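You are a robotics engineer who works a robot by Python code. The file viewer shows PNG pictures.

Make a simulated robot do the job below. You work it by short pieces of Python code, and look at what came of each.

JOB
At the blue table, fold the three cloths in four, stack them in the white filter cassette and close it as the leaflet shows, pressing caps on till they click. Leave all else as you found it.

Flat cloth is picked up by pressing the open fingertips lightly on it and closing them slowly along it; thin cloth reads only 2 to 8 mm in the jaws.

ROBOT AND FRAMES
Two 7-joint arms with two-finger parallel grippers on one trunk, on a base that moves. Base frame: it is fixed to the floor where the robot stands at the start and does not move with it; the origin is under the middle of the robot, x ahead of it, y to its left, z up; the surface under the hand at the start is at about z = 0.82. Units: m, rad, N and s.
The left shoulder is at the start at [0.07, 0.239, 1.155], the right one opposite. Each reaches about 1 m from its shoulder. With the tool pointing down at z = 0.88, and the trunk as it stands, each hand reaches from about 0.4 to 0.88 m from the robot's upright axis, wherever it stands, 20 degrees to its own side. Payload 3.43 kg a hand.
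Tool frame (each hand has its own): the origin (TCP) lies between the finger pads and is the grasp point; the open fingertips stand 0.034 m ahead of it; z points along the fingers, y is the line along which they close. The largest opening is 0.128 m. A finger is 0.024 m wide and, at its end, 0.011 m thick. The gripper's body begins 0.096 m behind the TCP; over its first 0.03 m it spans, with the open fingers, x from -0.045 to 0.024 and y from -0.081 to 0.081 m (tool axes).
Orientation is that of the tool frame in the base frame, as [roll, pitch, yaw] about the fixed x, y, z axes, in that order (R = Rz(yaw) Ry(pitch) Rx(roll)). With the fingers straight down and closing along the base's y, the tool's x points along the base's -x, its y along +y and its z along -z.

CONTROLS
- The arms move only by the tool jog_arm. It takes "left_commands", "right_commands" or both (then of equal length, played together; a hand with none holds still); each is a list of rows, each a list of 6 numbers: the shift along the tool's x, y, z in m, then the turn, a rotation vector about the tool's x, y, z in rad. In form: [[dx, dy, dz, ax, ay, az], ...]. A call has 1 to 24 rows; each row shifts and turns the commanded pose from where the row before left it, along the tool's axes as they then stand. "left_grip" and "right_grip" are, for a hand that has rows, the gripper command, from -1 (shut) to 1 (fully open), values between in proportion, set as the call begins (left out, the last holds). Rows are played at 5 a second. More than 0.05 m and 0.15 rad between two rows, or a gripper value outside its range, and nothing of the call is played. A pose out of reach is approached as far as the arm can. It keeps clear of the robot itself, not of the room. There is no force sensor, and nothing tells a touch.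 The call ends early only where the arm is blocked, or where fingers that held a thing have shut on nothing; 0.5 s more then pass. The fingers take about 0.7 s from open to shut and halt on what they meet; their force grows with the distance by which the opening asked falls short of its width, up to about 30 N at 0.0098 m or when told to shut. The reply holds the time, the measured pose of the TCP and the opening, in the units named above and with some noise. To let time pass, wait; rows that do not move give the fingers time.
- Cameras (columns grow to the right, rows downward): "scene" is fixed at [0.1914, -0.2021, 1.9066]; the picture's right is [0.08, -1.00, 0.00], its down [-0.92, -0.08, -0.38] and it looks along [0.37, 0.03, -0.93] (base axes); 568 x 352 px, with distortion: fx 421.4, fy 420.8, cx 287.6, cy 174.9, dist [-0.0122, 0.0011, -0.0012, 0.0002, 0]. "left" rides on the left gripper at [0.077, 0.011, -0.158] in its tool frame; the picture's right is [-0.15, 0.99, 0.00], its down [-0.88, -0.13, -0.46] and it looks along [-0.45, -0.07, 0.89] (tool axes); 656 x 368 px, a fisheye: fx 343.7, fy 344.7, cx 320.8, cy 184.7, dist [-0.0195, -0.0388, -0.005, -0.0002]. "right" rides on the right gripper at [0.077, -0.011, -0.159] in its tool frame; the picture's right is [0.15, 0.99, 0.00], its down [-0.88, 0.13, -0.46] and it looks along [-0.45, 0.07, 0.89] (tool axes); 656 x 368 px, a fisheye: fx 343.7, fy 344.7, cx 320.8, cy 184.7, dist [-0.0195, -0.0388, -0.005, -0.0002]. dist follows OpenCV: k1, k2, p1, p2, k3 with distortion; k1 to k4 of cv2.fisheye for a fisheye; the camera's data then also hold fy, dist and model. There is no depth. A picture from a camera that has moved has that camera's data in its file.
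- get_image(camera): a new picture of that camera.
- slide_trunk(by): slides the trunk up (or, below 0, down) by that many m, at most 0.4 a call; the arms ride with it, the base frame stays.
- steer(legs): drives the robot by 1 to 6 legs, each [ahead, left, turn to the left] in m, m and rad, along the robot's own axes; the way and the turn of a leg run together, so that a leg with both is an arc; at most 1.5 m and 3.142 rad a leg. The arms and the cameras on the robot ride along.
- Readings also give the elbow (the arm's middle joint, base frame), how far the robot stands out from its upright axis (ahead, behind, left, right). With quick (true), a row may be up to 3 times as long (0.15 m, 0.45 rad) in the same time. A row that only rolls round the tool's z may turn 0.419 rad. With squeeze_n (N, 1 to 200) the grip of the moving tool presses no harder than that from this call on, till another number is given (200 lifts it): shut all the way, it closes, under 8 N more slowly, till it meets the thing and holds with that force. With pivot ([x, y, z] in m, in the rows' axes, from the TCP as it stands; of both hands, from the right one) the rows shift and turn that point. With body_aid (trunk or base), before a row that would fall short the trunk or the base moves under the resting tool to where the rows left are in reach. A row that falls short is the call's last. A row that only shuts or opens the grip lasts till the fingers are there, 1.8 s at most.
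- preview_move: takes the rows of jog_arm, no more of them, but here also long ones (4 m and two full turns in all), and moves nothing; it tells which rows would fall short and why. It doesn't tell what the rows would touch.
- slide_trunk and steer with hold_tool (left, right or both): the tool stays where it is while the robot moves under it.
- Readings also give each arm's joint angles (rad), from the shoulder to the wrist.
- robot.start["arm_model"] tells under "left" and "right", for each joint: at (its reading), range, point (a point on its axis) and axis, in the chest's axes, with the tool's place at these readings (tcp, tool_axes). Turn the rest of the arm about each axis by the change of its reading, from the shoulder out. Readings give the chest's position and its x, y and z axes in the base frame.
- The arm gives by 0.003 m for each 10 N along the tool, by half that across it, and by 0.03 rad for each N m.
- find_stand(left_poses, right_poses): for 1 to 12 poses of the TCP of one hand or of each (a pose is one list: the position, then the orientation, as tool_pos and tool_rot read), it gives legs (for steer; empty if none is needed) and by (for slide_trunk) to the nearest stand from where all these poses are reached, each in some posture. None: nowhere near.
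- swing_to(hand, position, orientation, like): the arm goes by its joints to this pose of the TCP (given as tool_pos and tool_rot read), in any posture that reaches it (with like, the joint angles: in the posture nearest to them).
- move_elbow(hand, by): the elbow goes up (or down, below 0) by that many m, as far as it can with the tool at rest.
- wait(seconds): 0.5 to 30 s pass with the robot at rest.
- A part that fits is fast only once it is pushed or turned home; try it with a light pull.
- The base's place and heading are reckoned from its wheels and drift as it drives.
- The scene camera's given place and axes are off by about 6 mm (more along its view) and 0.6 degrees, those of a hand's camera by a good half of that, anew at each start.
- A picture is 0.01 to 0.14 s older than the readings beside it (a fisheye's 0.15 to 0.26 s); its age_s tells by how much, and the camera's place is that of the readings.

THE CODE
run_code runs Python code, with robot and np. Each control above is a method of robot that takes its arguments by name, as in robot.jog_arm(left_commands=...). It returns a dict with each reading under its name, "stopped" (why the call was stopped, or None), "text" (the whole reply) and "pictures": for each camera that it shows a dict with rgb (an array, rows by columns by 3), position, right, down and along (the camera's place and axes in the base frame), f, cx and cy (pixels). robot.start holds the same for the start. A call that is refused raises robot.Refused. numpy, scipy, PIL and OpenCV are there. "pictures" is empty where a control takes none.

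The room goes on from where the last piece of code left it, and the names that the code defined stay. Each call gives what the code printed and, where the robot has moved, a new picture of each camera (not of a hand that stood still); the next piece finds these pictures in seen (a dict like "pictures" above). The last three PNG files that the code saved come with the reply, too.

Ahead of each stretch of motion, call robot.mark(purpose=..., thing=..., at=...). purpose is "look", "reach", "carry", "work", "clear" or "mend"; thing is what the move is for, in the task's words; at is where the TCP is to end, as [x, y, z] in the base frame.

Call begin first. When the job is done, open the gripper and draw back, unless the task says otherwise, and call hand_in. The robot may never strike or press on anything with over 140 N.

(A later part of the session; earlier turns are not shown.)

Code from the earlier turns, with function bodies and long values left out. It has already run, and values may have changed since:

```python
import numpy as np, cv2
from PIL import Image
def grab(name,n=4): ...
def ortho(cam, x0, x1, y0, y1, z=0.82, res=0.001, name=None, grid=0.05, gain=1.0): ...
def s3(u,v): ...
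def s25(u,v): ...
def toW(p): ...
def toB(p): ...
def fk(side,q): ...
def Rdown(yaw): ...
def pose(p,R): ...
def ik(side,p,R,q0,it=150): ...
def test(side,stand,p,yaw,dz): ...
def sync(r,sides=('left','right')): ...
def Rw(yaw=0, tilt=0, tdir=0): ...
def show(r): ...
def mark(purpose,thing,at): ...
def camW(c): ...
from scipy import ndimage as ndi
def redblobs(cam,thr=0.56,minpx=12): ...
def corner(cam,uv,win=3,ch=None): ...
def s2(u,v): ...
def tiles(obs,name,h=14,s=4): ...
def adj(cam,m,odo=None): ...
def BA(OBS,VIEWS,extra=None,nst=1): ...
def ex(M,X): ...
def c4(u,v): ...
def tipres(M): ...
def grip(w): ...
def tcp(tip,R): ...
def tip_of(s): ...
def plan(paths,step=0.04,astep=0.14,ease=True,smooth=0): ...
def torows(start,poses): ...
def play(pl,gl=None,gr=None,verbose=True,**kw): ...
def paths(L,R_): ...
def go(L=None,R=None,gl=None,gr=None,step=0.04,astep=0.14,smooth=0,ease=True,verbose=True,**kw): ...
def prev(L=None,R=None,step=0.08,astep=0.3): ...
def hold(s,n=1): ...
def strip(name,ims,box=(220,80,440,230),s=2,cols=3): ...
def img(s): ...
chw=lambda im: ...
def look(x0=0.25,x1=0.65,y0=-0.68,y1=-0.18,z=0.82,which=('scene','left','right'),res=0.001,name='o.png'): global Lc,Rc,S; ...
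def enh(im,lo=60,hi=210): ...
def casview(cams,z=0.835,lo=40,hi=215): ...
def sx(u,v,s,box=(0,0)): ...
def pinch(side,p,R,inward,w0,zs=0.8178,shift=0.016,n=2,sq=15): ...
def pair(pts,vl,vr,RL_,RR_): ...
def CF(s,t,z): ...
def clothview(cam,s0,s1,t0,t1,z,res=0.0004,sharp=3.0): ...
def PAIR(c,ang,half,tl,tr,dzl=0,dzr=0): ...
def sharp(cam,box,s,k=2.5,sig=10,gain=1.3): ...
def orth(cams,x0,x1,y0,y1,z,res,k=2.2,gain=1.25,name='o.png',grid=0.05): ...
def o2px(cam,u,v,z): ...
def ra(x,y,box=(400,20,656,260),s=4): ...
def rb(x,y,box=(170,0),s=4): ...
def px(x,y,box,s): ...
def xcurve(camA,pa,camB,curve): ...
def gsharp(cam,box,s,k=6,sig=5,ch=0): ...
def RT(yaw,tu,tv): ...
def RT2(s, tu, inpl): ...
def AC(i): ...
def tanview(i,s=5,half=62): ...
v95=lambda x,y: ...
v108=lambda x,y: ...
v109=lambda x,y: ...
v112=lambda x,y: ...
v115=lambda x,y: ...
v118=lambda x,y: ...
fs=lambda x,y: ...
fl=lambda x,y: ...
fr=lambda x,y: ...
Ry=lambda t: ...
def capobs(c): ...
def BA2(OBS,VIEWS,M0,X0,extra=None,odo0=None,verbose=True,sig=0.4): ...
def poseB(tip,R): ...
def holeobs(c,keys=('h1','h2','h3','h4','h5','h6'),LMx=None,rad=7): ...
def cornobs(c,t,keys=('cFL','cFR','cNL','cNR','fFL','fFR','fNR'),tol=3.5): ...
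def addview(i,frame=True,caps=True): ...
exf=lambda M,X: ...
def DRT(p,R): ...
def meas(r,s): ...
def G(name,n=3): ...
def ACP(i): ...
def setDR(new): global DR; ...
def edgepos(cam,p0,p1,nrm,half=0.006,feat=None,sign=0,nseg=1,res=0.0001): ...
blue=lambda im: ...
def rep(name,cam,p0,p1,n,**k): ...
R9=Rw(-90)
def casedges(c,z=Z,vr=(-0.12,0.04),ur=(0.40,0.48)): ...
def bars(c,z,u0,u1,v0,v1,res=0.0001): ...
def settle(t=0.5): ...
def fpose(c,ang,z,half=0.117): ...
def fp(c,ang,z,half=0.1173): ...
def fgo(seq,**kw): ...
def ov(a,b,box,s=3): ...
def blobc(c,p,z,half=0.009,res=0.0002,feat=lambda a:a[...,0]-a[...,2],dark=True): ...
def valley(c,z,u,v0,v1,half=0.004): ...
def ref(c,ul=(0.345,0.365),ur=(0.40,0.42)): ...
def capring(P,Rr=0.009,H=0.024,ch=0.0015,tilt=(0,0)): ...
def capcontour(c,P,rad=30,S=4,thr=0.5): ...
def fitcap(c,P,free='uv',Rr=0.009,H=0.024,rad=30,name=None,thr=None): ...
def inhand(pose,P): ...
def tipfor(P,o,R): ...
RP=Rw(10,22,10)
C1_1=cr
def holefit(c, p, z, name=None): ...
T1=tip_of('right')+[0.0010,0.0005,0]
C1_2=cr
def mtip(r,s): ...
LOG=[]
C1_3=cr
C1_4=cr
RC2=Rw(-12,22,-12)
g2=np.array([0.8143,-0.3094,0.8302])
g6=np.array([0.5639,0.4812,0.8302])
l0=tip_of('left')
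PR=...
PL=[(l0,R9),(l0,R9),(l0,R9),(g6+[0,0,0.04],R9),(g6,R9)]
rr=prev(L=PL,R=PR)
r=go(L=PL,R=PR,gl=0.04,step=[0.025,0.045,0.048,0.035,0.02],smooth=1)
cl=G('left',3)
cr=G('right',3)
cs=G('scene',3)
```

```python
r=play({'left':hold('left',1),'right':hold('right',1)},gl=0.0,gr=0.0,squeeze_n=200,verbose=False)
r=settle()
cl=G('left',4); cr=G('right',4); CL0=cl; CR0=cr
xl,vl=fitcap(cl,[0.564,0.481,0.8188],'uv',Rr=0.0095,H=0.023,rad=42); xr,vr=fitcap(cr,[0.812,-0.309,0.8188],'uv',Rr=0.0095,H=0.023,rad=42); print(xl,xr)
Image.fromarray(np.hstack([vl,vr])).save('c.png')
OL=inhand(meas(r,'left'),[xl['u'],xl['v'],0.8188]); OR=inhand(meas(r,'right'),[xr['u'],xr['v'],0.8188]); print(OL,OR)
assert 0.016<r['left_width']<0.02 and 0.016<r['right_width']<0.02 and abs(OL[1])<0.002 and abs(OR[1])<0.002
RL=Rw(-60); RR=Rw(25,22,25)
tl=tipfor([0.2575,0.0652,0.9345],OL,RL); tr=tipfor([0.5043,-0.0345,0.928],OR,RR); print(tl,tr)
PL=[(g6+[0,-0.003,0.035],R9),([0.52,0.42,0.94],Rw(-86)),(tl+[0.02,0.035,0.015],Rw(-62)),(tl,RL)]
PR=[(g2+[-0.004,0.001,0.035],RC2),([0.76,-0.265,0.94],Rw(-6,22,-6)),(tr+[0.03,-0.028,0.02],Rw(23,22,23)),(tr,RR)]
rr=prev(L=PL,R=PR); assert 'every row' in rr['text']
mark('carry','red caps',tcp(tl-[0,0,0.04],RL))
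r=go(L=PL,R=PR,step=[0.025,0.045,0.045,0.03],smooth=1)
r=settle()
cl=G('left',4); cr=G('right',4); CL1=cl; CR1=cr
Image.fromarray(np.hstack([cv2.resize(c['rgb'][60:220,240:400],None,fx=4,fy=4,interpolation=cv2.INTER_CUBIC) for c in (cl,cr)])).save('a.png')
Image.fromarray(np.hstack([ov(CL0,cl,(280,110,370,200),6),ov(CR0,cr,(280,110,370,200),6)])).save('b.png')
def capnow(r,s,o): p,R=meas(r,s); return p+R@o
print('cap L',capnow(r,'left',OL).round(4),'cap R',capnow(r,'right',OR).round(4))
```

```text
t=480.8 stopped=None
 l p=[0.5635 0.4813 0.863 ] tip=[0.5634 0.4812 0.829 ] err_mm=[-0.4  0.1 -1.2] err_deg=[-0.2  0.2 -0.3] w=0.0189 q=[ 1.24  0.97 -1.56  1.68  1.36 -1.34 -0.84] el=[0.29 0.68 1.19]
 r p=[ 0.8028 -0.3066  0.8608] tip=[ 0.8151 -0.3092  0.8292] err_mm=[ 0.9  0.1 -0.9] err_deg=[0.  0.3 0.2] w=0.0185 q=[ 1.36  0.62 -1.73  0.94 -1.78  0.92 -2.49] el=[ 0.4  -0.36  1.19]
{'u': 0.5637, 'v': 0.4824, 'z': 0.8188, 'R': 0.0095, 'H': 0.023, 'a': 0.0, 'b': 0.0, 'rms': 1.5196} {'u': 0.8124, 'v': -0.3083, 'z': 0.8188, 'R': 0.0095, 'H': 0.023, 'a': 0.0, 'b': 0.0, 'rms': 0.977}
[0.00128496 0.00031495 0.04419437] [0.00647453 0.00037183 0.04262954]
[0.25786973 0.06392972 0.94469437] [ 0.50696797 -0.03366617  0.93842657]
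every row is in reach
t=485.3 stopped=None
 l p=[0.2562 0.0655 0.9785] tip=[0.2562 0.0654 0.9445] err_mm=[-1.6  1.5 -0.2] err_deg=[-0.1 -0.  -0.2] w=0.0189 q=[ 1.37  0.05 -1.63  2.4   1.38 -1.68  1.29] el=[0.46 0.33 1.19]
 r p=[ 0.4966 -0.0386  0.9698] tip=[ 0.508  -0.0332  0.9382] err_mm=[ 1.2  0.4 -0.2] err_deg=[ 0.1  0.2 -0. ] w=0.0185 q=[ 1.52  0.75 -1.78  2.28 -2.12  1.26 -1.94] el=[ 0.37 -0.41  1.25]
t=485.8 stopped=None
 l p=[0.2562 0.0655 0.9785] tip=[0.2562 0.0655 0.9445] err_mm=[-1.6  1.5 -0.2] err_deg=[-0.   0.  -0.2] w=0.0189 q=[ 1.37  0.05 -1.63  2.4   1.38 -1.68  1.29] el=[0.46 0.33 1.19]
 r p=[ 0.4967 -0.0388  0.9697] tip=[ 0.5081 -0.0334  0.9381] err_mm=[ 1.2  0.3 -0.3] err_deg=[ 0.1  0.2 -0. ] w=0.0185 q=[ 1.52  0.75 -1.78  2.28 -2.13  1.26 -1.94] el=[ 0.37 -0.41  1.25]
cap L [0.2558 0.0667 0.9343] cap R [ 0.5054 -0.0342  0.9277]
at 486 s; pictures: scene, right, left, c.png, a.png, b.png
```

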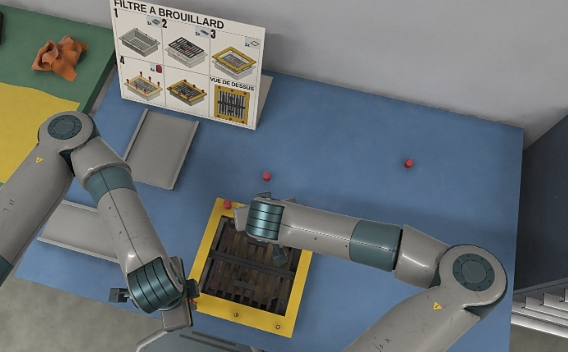

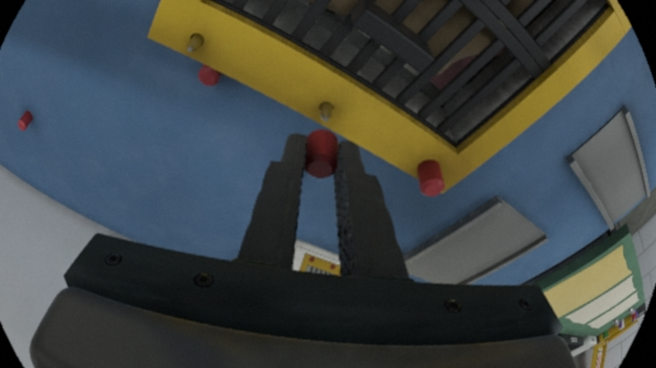

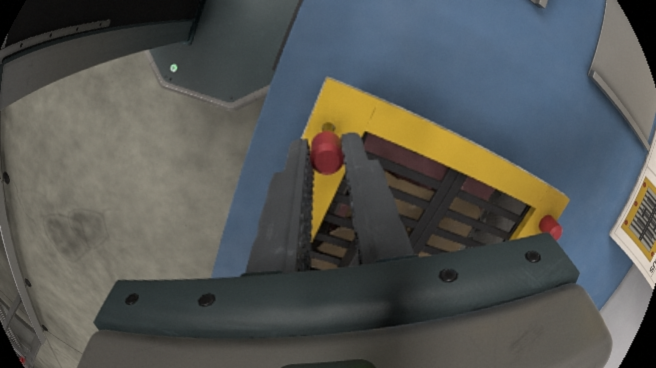

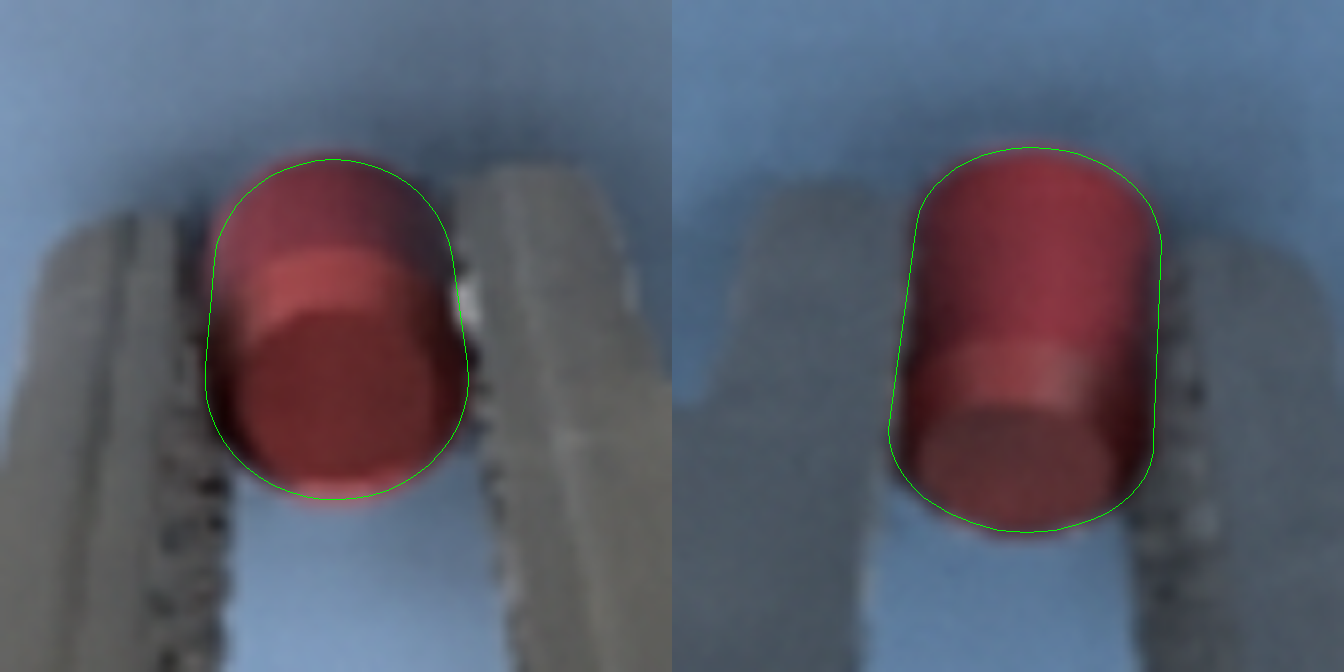

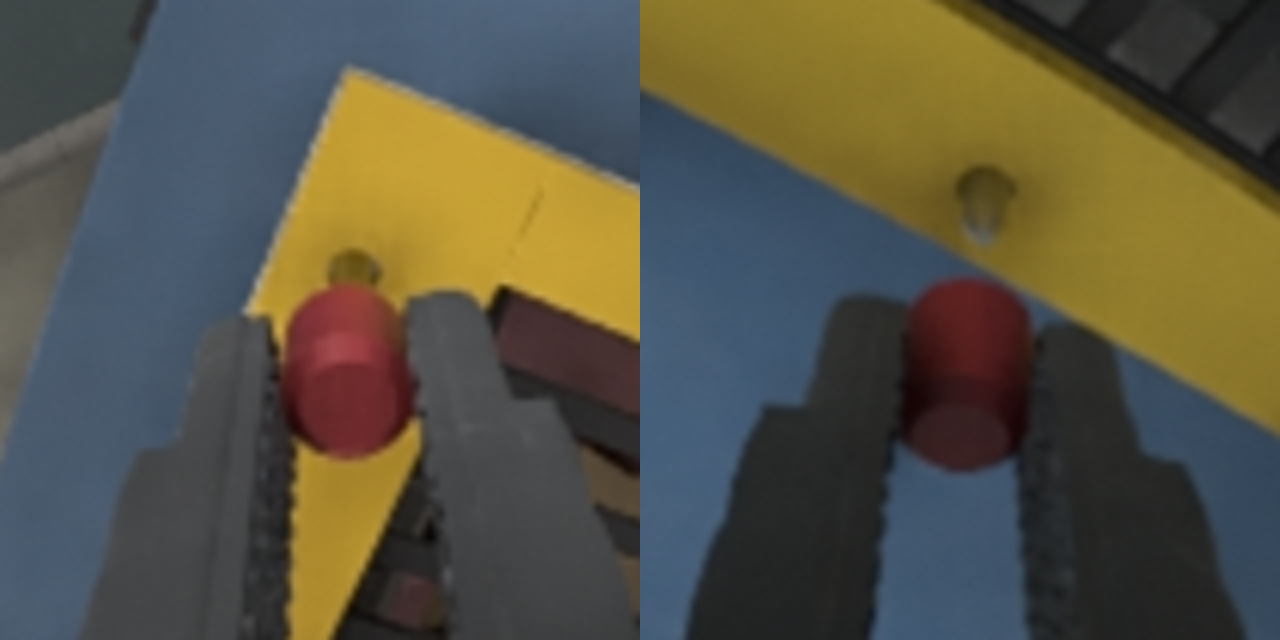

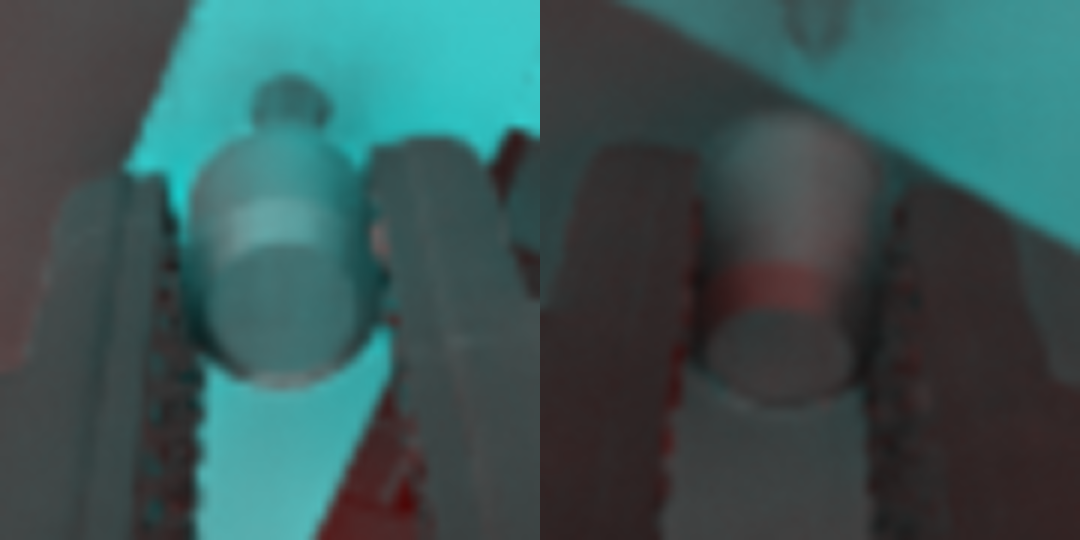

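```python
yb=lambda a:a[...,0]-a[...,2]
for z in (0.8916,0.8926,0.8936):
    print(z,'L hole',holefit(cl,(0.2575,0.0655),z).round(4),'near',(0.242+edgepos(cl,[0.242,0.07,z],[0.242,0.095,z],[1,0,0],feat=yb,nseg=1)).round(4),'far',(0.519+edgepos(cl,[0.519,0.08,z],[0.519,0.098,z],[1,0,0],feat=yb,nseg=1)).round(4),'left',(0.101+edgepos(cl,[0.25,0.101,z],[0.5,0.101,z],[0,1,0],feat=yb,nseg=3)).round(4))
    print('   R holes',holefit(cr,(0.5045,-0.0345),z).round(4),holefit(cr,(0.5045,-0.1345),z).round(4),'far',(0.52+edgepos(cr,[0.52,-0.15,z],[0.52,-0.05,z],[1,0,0],feat=yb,nseg=2)).round(4),'left',(0.101+edgepos(cr,[0.40,0.101,z],[0.49,0.101,z],[0,1,0],feat=yb,nseg=2)).round(4),'right',(-0.17+edgepos(cr,[0.49,-0.17,z],[0.515,-0.17,z],[0,1,0],feat=yb,nseg=1)).round(4))
x,vis=fitcap(cr,[0.5043,0.0655,0.8926],'uv',Rr=0.0095,H=0.023,rad=36); print(x); Image.fromarray(vis).save('a.png')
_=ortho(cl,0.235,0.285,0.04,0.11,z=0.8926,res=0.00007,name='b.png',grid=0.005,gain=1.1)
_=ortho(cr,0.475,0.535,-0.06,0.11,z=0.8926,res=0.00015,name='c.png',grid=0.01,gain=1.3)
```

```text
0.8916 L hole [0.2583 0.0654] near [0.2428] far [0.5206] left [0.101  0.101  0.1011]
   R holes [ 0.5047 -0.0336] [ 0.5047 -0.1339] far [0.5199 0.5199] left [0.1023 0.1022] right [-0.1691]
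0.8926 L hole [0.2582 0.0657] near [0.2427] far [0.5194] left [0.1011 0.1011 0.1013]
   R holes [ 0.5041 -0.034 ] [ 0.5042 -0.1337] far [0.5192 0.5192] left [0.1012 0.1011] right [-0.1688]
0.8936 L hole [0.2581 0.066 ] near [0.2426] far [0.5182] left [0.1013 0.1013 0.1014]
   R holes [ 0.5035 -0.0343] [ 0.5036 -0.1336] far [0.5185 0.5185] left [0.1002 0.1001] right [-0.1684]
{'u': 0.5044, 'v': 0.0671, 'z': 0.8926, 'R': 0.0095, 'H': 0.023, 'a': 0.0, 'b': 0.0, 'rms': 0.4002}
at 486 s; pictures: a.png, b.png, c.png
```

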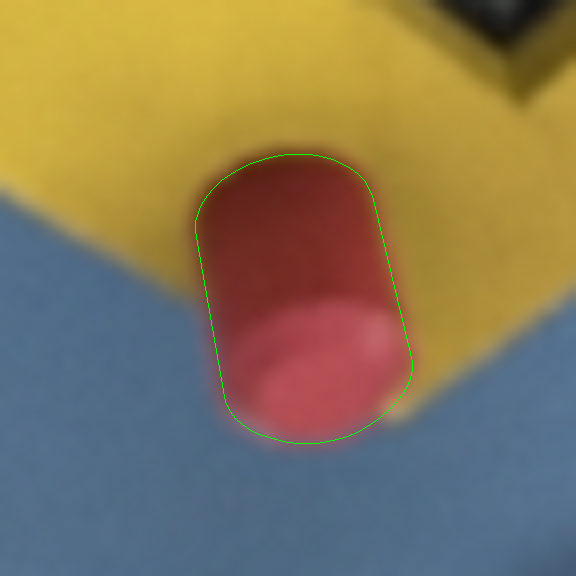

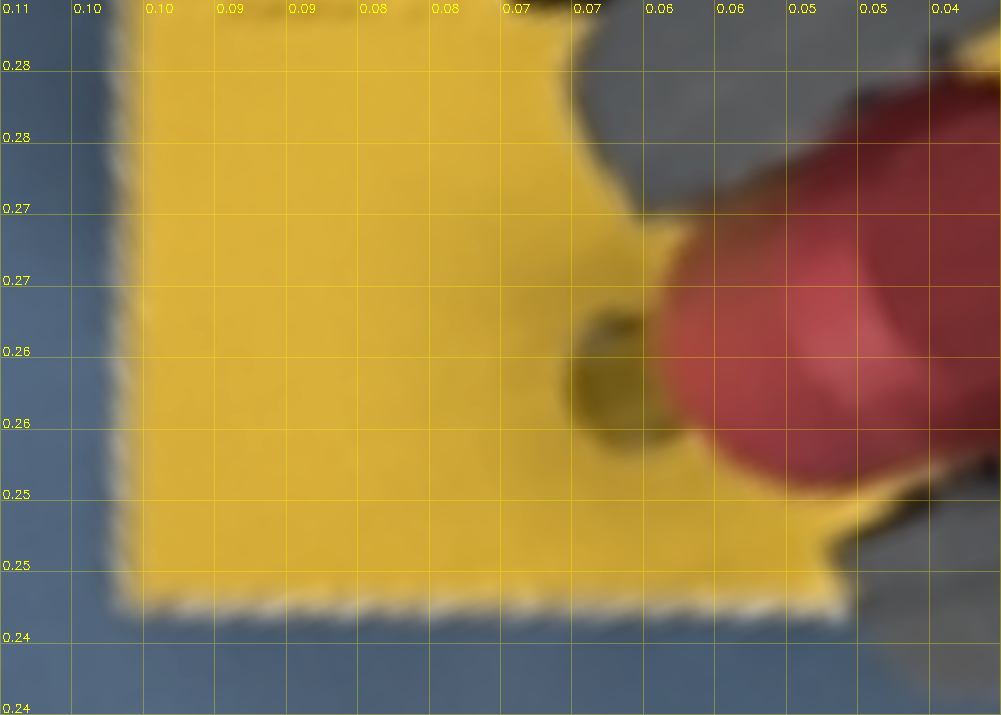

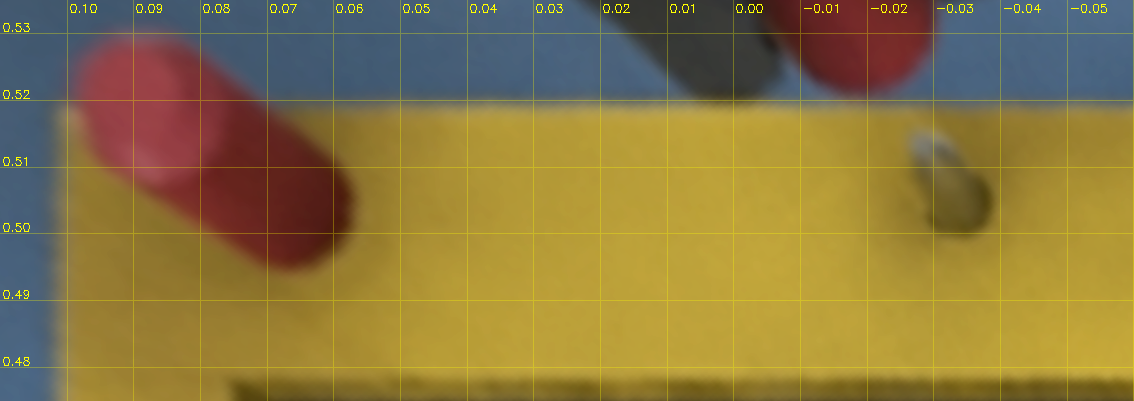

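```python
TL=tip_of('left')+[0.0023,-0.0009,0]; TR=tip_of('right')+[-0.0019,0.0,0]
mark('work','red caps',tcp([TL[0],TL[1],0.9028],RL))
def at(T,z): return [T[0],T[1],z]
r=go(L=[(at(TL,0.924),RL),(at(TL,0.901),RL)],R=[(at(TR,0.924),RR),(at(TR,0.901),RR)],step=[0.01,0.005],ease=False)
ml,mr=mtip(r,'left'),mtip(r,'right')
if ml[2]<0.907 and mr[2]<0.907:
    for z in (0.8950,0.8900):
        r=go(L=[(at(TL,z),RL)],R=[(at(TR,z),RR)],step=0.003,ease=False,verbose=False)
        print(z,mtip(r,'left').round(4),mtip(r,'right').round(4),r['left_width'],r['right_width'],r['clock'])
cl=G('left',3); cr=G('right',3); CL2=cl; CR2=cr
Image.fromarray(np.hstack([ov(CL1,cl,(280,110,370,200),6),ov(CR1,cr,(280,110,370,200),6)])).save('b.png')
```

```text
t=487.6 stopped=None
 l p=[0.2586 0.0645 0.9375] tip=[0.2587 0.0644 0.9035] err_mm=[-1.5  1.4  2.5] err_deg=[-0.1 -0.1 -0.3] w=0.0189 q=[ 1.3   0.07 -1.71  2.36  1.27 -1.65  1.24] el=[0.45 0.34 1.16]
 r p=[ 0.4945 -0.0385  0.9361] tip=[ 0.5061 -0.0331  0.9046] err_mm=[0.9 0.6 3.6] err_deg=[ 0.1 -0.1 -0.1] w=0.0185 q=[ 1.46  0.74 -1.82  2.26 -2.22  1.23 -1.92] el=[ 0.37 -0.4   1.23]
0.895 [0.2586 0.0641 0.9024] [ 0.5061 -0.0331  0.9036] 0.0189 0.0185 488.5
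0.89 [0.2587 0.0639 0.8977] [ 0.5064 -0.0331  0.9022] 0.0189 0.0185 489.2
at 489 s; pictures: scene, right, left, b.png
```

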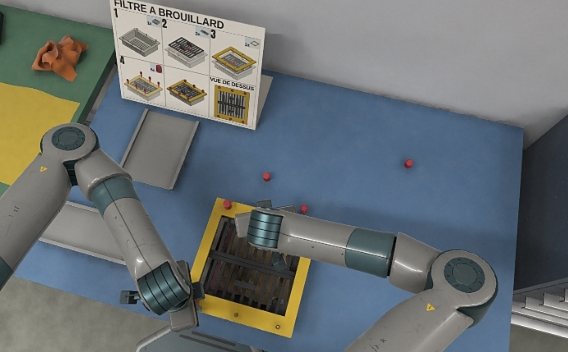

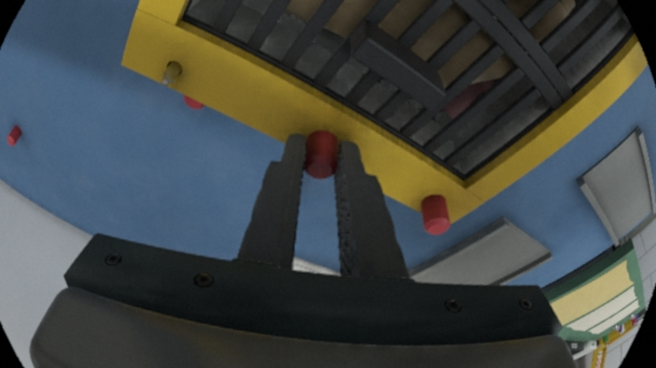

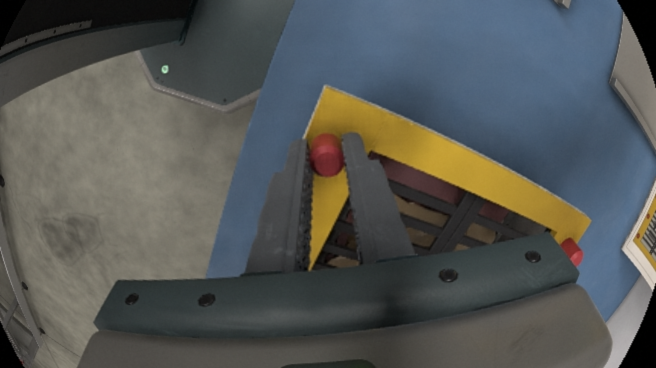

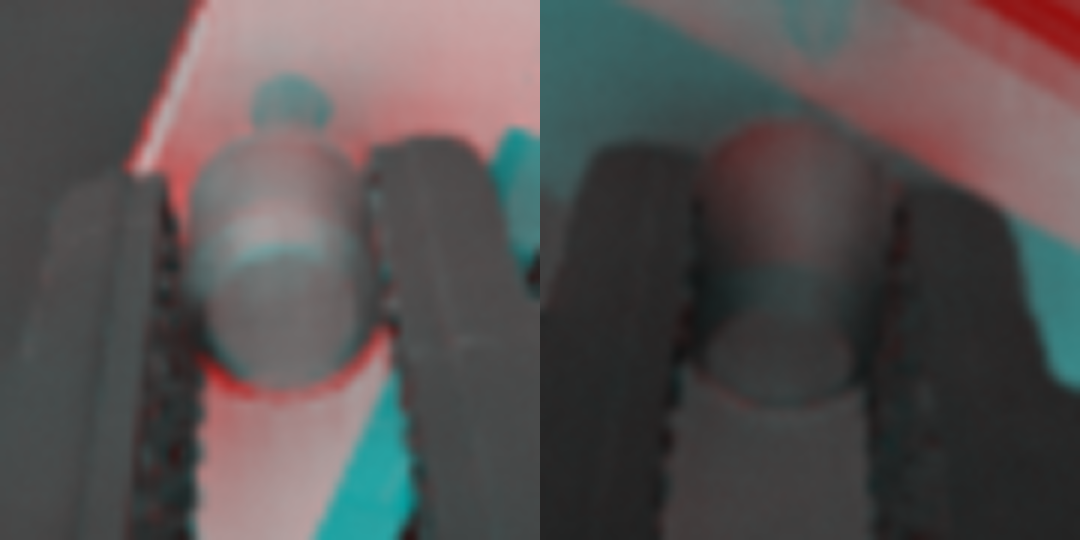

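```python
r=go(L=[(at(TL,0.9010),RL)],R=[(at(TR,0.9055),RR)],step=0.006,ease=False)
r=settle()
cl=G('left',4); cr=G('right',4); CL3=cl; CR3=cr
Image.fromarray(np.hstack([ov(CL1,cl,(280,110,370,200),6),ov(CR1,cr,(280,110,370,200),6)])).save('b.png')
def capprof(c,x0=316,x1=328):
    a=c['rgb'][120:195,x0:x1].astype(float).mean(1); f=(a[:,0]-a[:,1])/(a[:,0]+a[:,1]); f=ndi.zoom(f,10,order=3); g=np.gradient(ndi.gaussian_filter1d(f,6))
    y=120+np.linspace(0,74,len(f)); return round(y[np.argmax(g[:250])],2),round(y[450+np.argmin(g[450:])],2)
print('R',capprof(CR0),capprof(CR1),capprof(CR2),capprof(CR3)); print('first',capprof(C1_1),capprof(C1_2),capprof(C1_3),capprof(C1_4))
print('L',capprof(CL1,321,333),capprof(CL2,321,333),capprof(CL3,321,333))
# where the held/seated caps stand relative to the frame
for c,P in ((cr,(0.5041,-0.0339)),(cr,(0.504,0.066)),(cl,(0.2581,0.0658))):
    print(fitcap(c,[P[0],P[1],0.8926],'uv',Rr=0.0095,H=0.023,rad=42)[0],c['position'].round(3))
print(holefit(cr,(0.5045,-0.1345),0.8926).round(4))
```

```text
t=490.2 stopped=None
 l p=[0.26   0.0652 0.9319] tip=[0.2601 0.0652 0.8979] err_mm=[-0.1  2.2 -3.1] err_deg=[-0.1 -0.1 -0.3] w=0.0189 q=[ 1.3   0.07 -1.72  2.36  1.25 -1.65  1.24] el=[0.45 0.34 1.15]
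 r p=[ 0.4956 -0.0389  0.9337] tip=[ 0.5069 -0.0335  0.9021] err_mm=[ 2.   0.2 -3.3] err_deg=[ 0.   0.4 -0.1] w=0.0185 q=[ 1.46  0.74 -1.82  2.26 -2.21  1.23 -1.92] el=[ 0.37 -0.4   1.23]
t=490.7 stopped=None
 l p=[0.2597 0.0648 0.9325] tip=[0.2597 0.0648 0.8985] err_mm=[-0.5  1.7 -2.5] err_deg=[ 0.  -0.1 -0.2] w=0.0189 q=[ 1.3   0.07 -1.72  2.36  1.26 -1.65  1.25] el=[0.45 0.34 1.15]
 r p=[ 0.4954 -0.0389  0.9341] tip=[ 0.5067 -0.0335  0.9025] err_mm=[ 1.8  0.1 -2.9] err_deg=[ 0.1  0.4 -0. ] w=0.0185 q=[ 1.46  0.74 -1.82  2.26 -2.21  1.23 -1.92] el=[ 0.37 -0.4   1.23]
R (np.float64(129.48), np.float64(176.81)) (np.float64(129.58), np.float64(176.61)) (np.float64(130.67), np.float64(177.3)) (np.float64(131.66), np.float64(178.49))
first (np.float64(131.16), np.float64(177.3)) (np.float64(130.87), np.float64(177.3)) (np.float64(131.07), np.float64(177.4)) (np.float64(131.16), np.float64(177.5))
L (np.float64(131.26), np.float64(172.96)) (np.float64(133.44), np.float64(175.72)) (np.float64(133.73), np.float64(177.11))
{'u': 0.5048, 'v': -0.0337, 'z': 0.8926, 'R': 0.0095, 'H': 0.023, 'a': 0.0, 'b': 0.0, 'rms': 0.7668} [ 0.383 -0.104  1.052]
{'u': 0.5064, 'v': 0.068, 'z': 0.8926, 'R': 0.0095, 'H': 0.023, 'a': 0.0, 'b': 0.0, 'rms': 0.288} [ 0.383 -0.104  1.052]
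{'u': 0.2589, 'v': 0.0658, 'z': 0.8926, 'R': 0.0095, 'H': 0.023, 'a': 0.0, 'b': 0.0, 'rms': 0.4998} [0.227 0.137 1.092]
[ 0.5041 -0.1342]
at 491 s; pictures: scene, b.png
```

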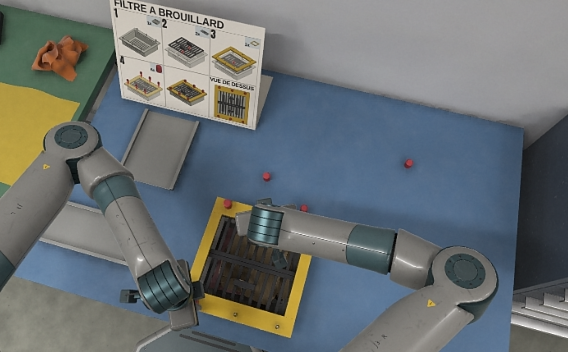

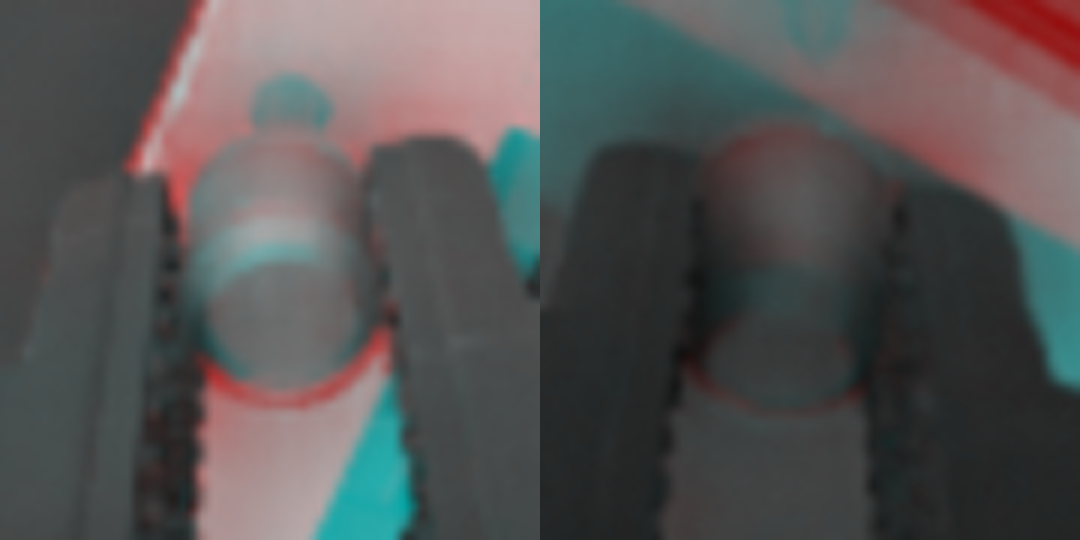

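```python
mark('clear','red caps',tcp(at(TL,0.94),RL))
r=go(L=[(at(TL,0.8995),RL)],R=[(at(TR,0.904),RR)],gl=0.04,gr=0.04,step=0.01,ease=False,verbose=False); print(r['left_width'],r['right_width'])
RC3=Rw(-15,22,-15); g3=np.array([0.7737,-0.3712,0.8302]); g4=np.array([0.6305,0.0020,0.8302])
mark('reach','red caps',tcp(g4,R9))
PR=[(np.array(at(TR,0.94))+[-0.003,-0.002,0],RR),([0.56,-0.10,0.955],Rw(18,22,18)),([0.735,-0.345,0.925],Rw(-13,22,-13)),(g3+[-0.014,0.004,0.04],RC3),(g3,RC3)]
PL=[(at(TL,0.94),RL),([0.31,0.06,0.96],Rw(-64)),([0.585,0.01,0.95],Rw(-88)),(g4+[0,0,0.055],R9),(g4,R9)]
rr=prev(L=PL,R=PR); assert 'every row' in rr['text']
r=go(L=PL,R=PR,step=[0.025,0.045,0.048,0.035,0.022],smooth=1)
cl=G('left',3); cr=G('right',3); cs=G('scene',3)
Image.fromarray(np.hstack([cv2.resize(c['rgb'][90:220,250:400],None,fx=4,fy=4,interpolation=cv2.INTER_CUBIC) for c in (cl,cr)])).save('a.png')
_=ortho(cs,0.22,0.54,-0.19,0.13,z=0.8916,res=0.0003,name='b.png',grid=0.05,gain=1.1)
z=0.8916
print('scene',(0.5175+edgepos(cs,[0.5175,-0.15,z],[0.5175,-0.06,z],[1,0,0],nseg=2)).round(4),(0.2415+edgepos(cs,[0.2415,-0.15,z],[0.2415,0.05,z],[1,0,0],nseg=4)).round(4),(0.101+edgepos(cs,[0.3,0.101,z],[0.51,0.101,z],[0,1,0],nseg=3)).round(4),(-0.17+edgepos(cs,[0.3,-0.17,z],[0.51,-0.17,z],[0,1,0],nseg=3)).round(4))
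```

```text
0.0399 0.0395
every row is in reach
t=496.0 stopped=None
 l p=[0.6294 0.0018 0.8631] tip=[0.6294 0.0019 0.8291] err_mm=[-1.1 -0.2 -1.1] err_deg=[0.2 0.  0.1] w=0.0399 q=[ 1.32 -0.04 -1.64  1.06  1.37 -1.4  -0.44] el=[0.45 0.29 1.17]
 r p=[ 0.7613 -0.3675  0.8598] tip=[ 0.7735 -0.3708  0.8282] err_mm=[-0.1  0.4 -1.9] err_deg=[-0.   0.2 -0.1] w=0.0395 q=[ 1.36  0.77 -1.75  1.09 -1.83  0.91 -2.41] el=[ 0.36 -0.41  1.2 ]
scene [0.5178 0.5182] [0.2409 0.2415 0.2415 0.2419] [0.1014 0.1009 0.1005] [-0.1687 -0.1693 -0.1697]
at 496 s; pictures: scene, right, left, a.png, b.png
```

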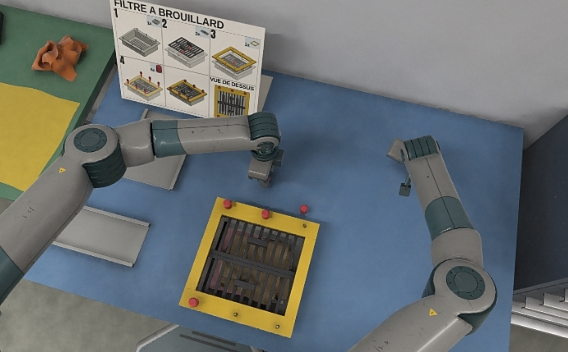

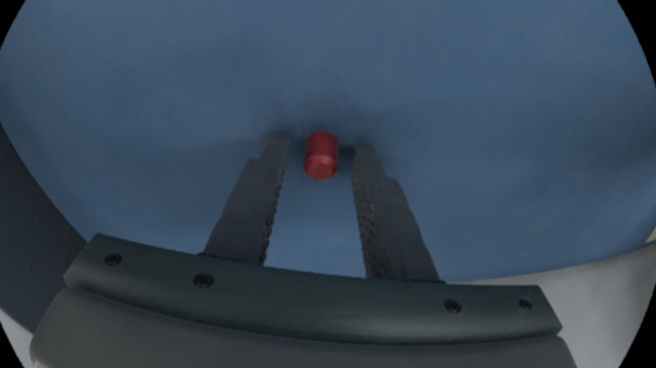

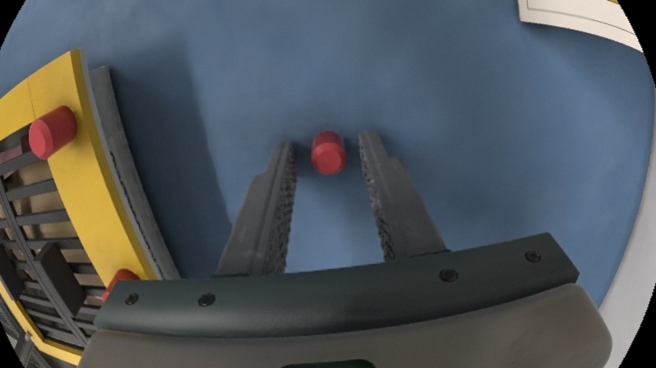

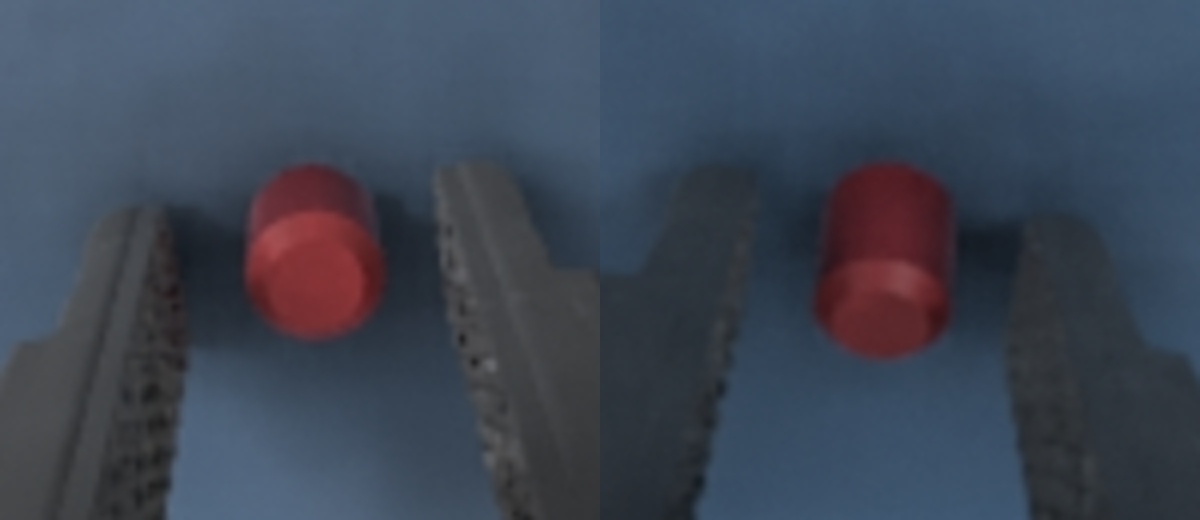

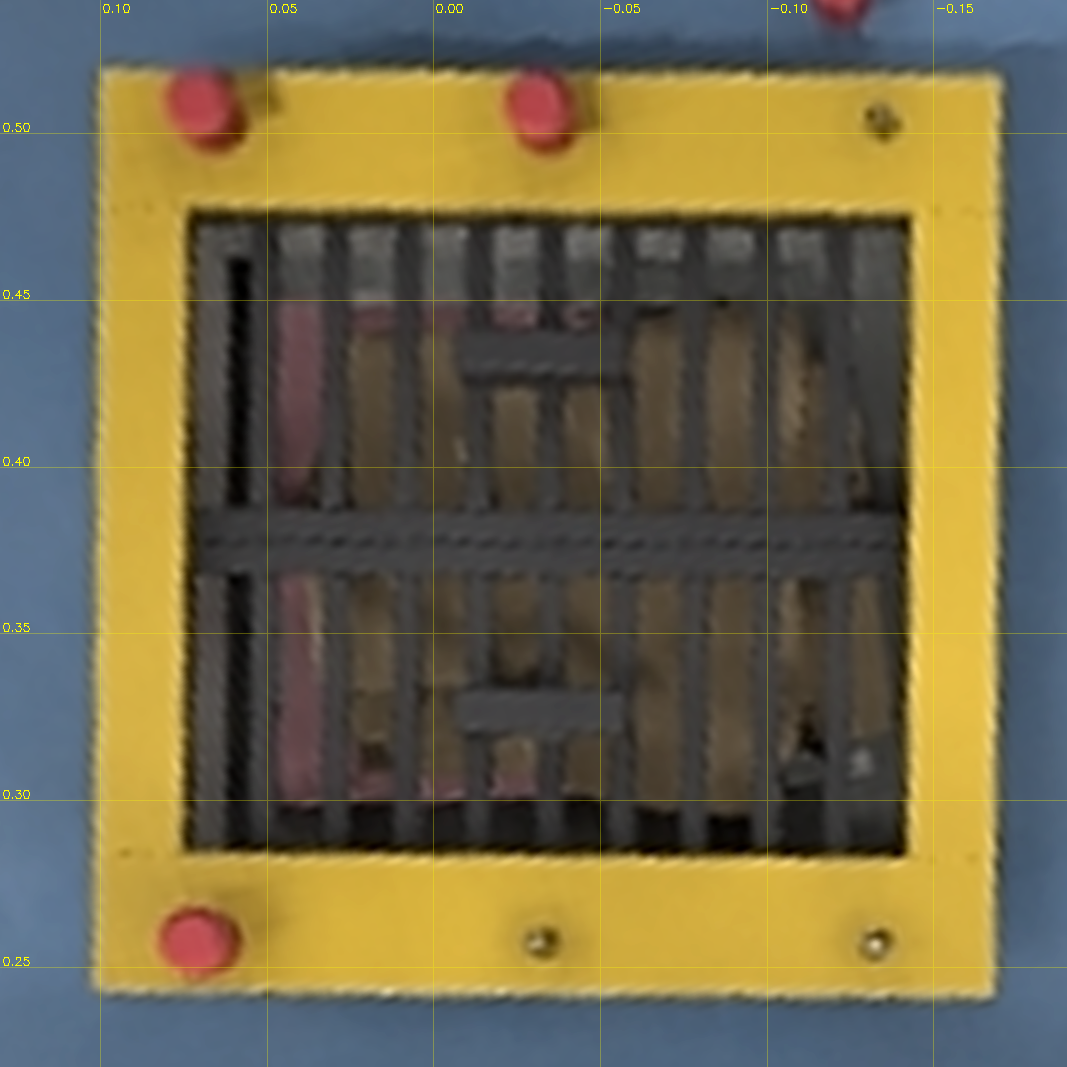

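```python
r=play({'left':hold('left',1),'right':hold('right',1)},gl=0.0,gr=0.0,squeeze_n=200,verbose=False)
r=settle()
cl=G('left',4); cr=G('right',4); CL0=cl; CR0=cr
xl,vl=fitcap(cl,[0.630,0.002,0.8188],'uv',Rr=0.0095,H=0.023,rad=42); xr,vr=fitcap(cr,[0.772,-0.371,0.8188],'uv',Rr=0.0095,H=0.023,rad=42); print(xl,xr)
OL=inhand(meas(r,'left'),[xl['u'],xl['v'],0.8188]); OR=inhand(meas(r,'right'),[xr['u'],xr['v'],0.8188]); print(OL,OR)
assert 0.016<r['left_width']<0.02 and 0.016<r['right_width']<0.02 and abs(OL[1])<0.002 and abs(OR[1])<0.002
RL=Rw(-70); RR=Rw(28,22,28)
tl=tipfor([0.2597,-0.0348,0.9345],OL,RL); tr=tipfor([0.5028,-0.1345,0.928],OR,RR); print(tl,tr)
PL=[(g4+[0,0,0.05],R9),([0.59,0.0,0.95],Rw(-88)),(tl+[0.04,0.004,0.015],Rw(-72)),(tl,RL)]
PR=[(g3+[-0.004,0.001,0.035],RC3),([0.735,-0.34,0.93],Rw(-9,22,-9)),(tr+[0.03,-0.028,0.02],Rw(24,22,24)),(tr,RR)]
rr=prev(L=PL,R=PR); assert 'every row' in rr['text']
mark('carry','red caps',tcp(tl-[0,0,0.04],RL))
r=go(L=PL,R=PR,step=[0.028,0.04,0.045,0.03],smooth=1)
r=settle()
cl=G('left',4); cr=G('right',4); CL1=cl; CR1=cr
Image.fromarray(np.hstack([cv2.resize(c['rgb'][60:220,240:400],None,fx=4,fy=4,interpolation=cv2.INTER_CUBIC) for c in (cl,cr)])).save('a.png')
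Image.fromarray(np.hstack([ov(CL0,cl,(280,110,370,200),6),ov(CR0,cr,(280,110,370,200),6)])).save('b.png')
print('cap L',capnow(r,'left',OL).round(4),'cap R',capnow(r,'right',OR).round(4))
HL=holefit(cl,(0.2585,-0.0338),0.8926); HR=holefit(cr,(0.5043,-0.134),0.8926); print(HL.round(4),HR.round(4))
a=ortho(cl,0.235,0.285,-0.06,-0.01,z=0.8926,res=0.0001,name='t1.png',grid=0.005,gain=1.1); b=ortho(cr,0.48,0.53,-0.16,-0.11,z=0.8926,res=0.0001,name='t2.png',grid=0.005,gain=1.3)
Image.fromarray(np.hstack([np.array(Image.open(n))[:500,:500] for n in ('t1.png','t2.png')])).save('c.png')
import os; os.remove('t1.png'); os.remove('t2.png')
```

```text
t=497.0 stopped=None
 l p=[0.6292 0.0019 0.8635] tip=[0.6292 0.0021 0.8295] err_mm=[-1.3 -0.1 -0.7] err_deg=[0.3 0.  0.1] w=0.0185 q=[ 1.32 -0.04 -1.64  1.06  1.37 -1.4  -0.44] el=[0.45 0.29 1.17]
 r p=[ 0.7614 -0.3679  0.86  ] tip=[ 0.7735 -0.3712  0.8284] err_mm=[-0.   0.  -1.7] err_deg=[-0.   0.3 -0.2] w=0.0192 q=[ 1.36  0.77 -1.75  1.09 -1.82  0.91 -2.42] el=[ 0.36 -0.41  1.2 ]
{'u': 0.6292, 'v': 0.0027, 'z': 0.8188, 'R': 0.0095, 'H': 0.023, 'a': 0.0, 'b': 0.0, 'rms': 1.187} {'u': 0.7717, 'v': -0.3704, 'z': 0.8188, 'R': 0.0095, 'H': 0.023, 'a': 0.0, 'b': 0.0, 'rms': 0.8247}
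[5.60528721e-04 1.23222000e-05 4.47033601e-02] [0.00536318 0.00031495 0.04221073]
[ 0.25988013 -0.03533094  0.94520336] [ 0.50462269 -0.13388756  0.93762194]
every row is in reach
t=500.1 stopped=None
 l p=[ 0.2585 -0.034   0.9789] tip=[ 0.2585 -0.034   0.9449] err_mm=[-1.4  1.3 -0.3] err_deg=[-0.  0. -0.] w=0.0185 q=[ 1.38 -0.16 -1.62  2.14  1.4  -1.66  1.07] el=[0.45 0.24 1.19]
 r p=[ 0.4934 -0.1395  0.9687] tip=[ 0.5047 -0.1336  0.9372] err_mm=[ 0.   0.4 -0.4] err_deg=[-0.1 -0.  -0.2] w=0.0192 q=[ 1.53  1.02 -1.8   2.3  -2.08  1.14 -2.23] el=[ 0.29 -0.49  1.26]
t=500.6 stopped=None
 l p=[ 0.2587 -0.0342  0.979 ] tip=[ 0.2587 -0.0343  0.945 ] err_mm=[-1.2  1.1 -0.2] err_deg=[-0.1 -0.  -0. ] w=0.0185 q=[ 1.38 -0.15 -1.62  2.14  1.4  -1.65  1.07] el=[0.45 0.24 1.19]
 r p=[ 0.4934 -0.1397  0.9689] tip=[ 0.5047 -0.1337  0.9374] err_mm=[ 0.   0.2 -0.2] err_deg=[ 0.   0.  -0.2] w=0.0192 q=[ 1.53  1.02 -1.8   2.3  -2.08  1.14 -2.23] el=[ 0.29 -0.49  1.26]
cap L [ 0.2585 -0.0338  0.9343] cap R [ 0.5029 -0.1343  0.9278]
[ 0.2592 -0.0336] [ 0.5045 -0.134 ]
at 501 s; pictures: scene, right, left, a.png, b.png, c.png
```

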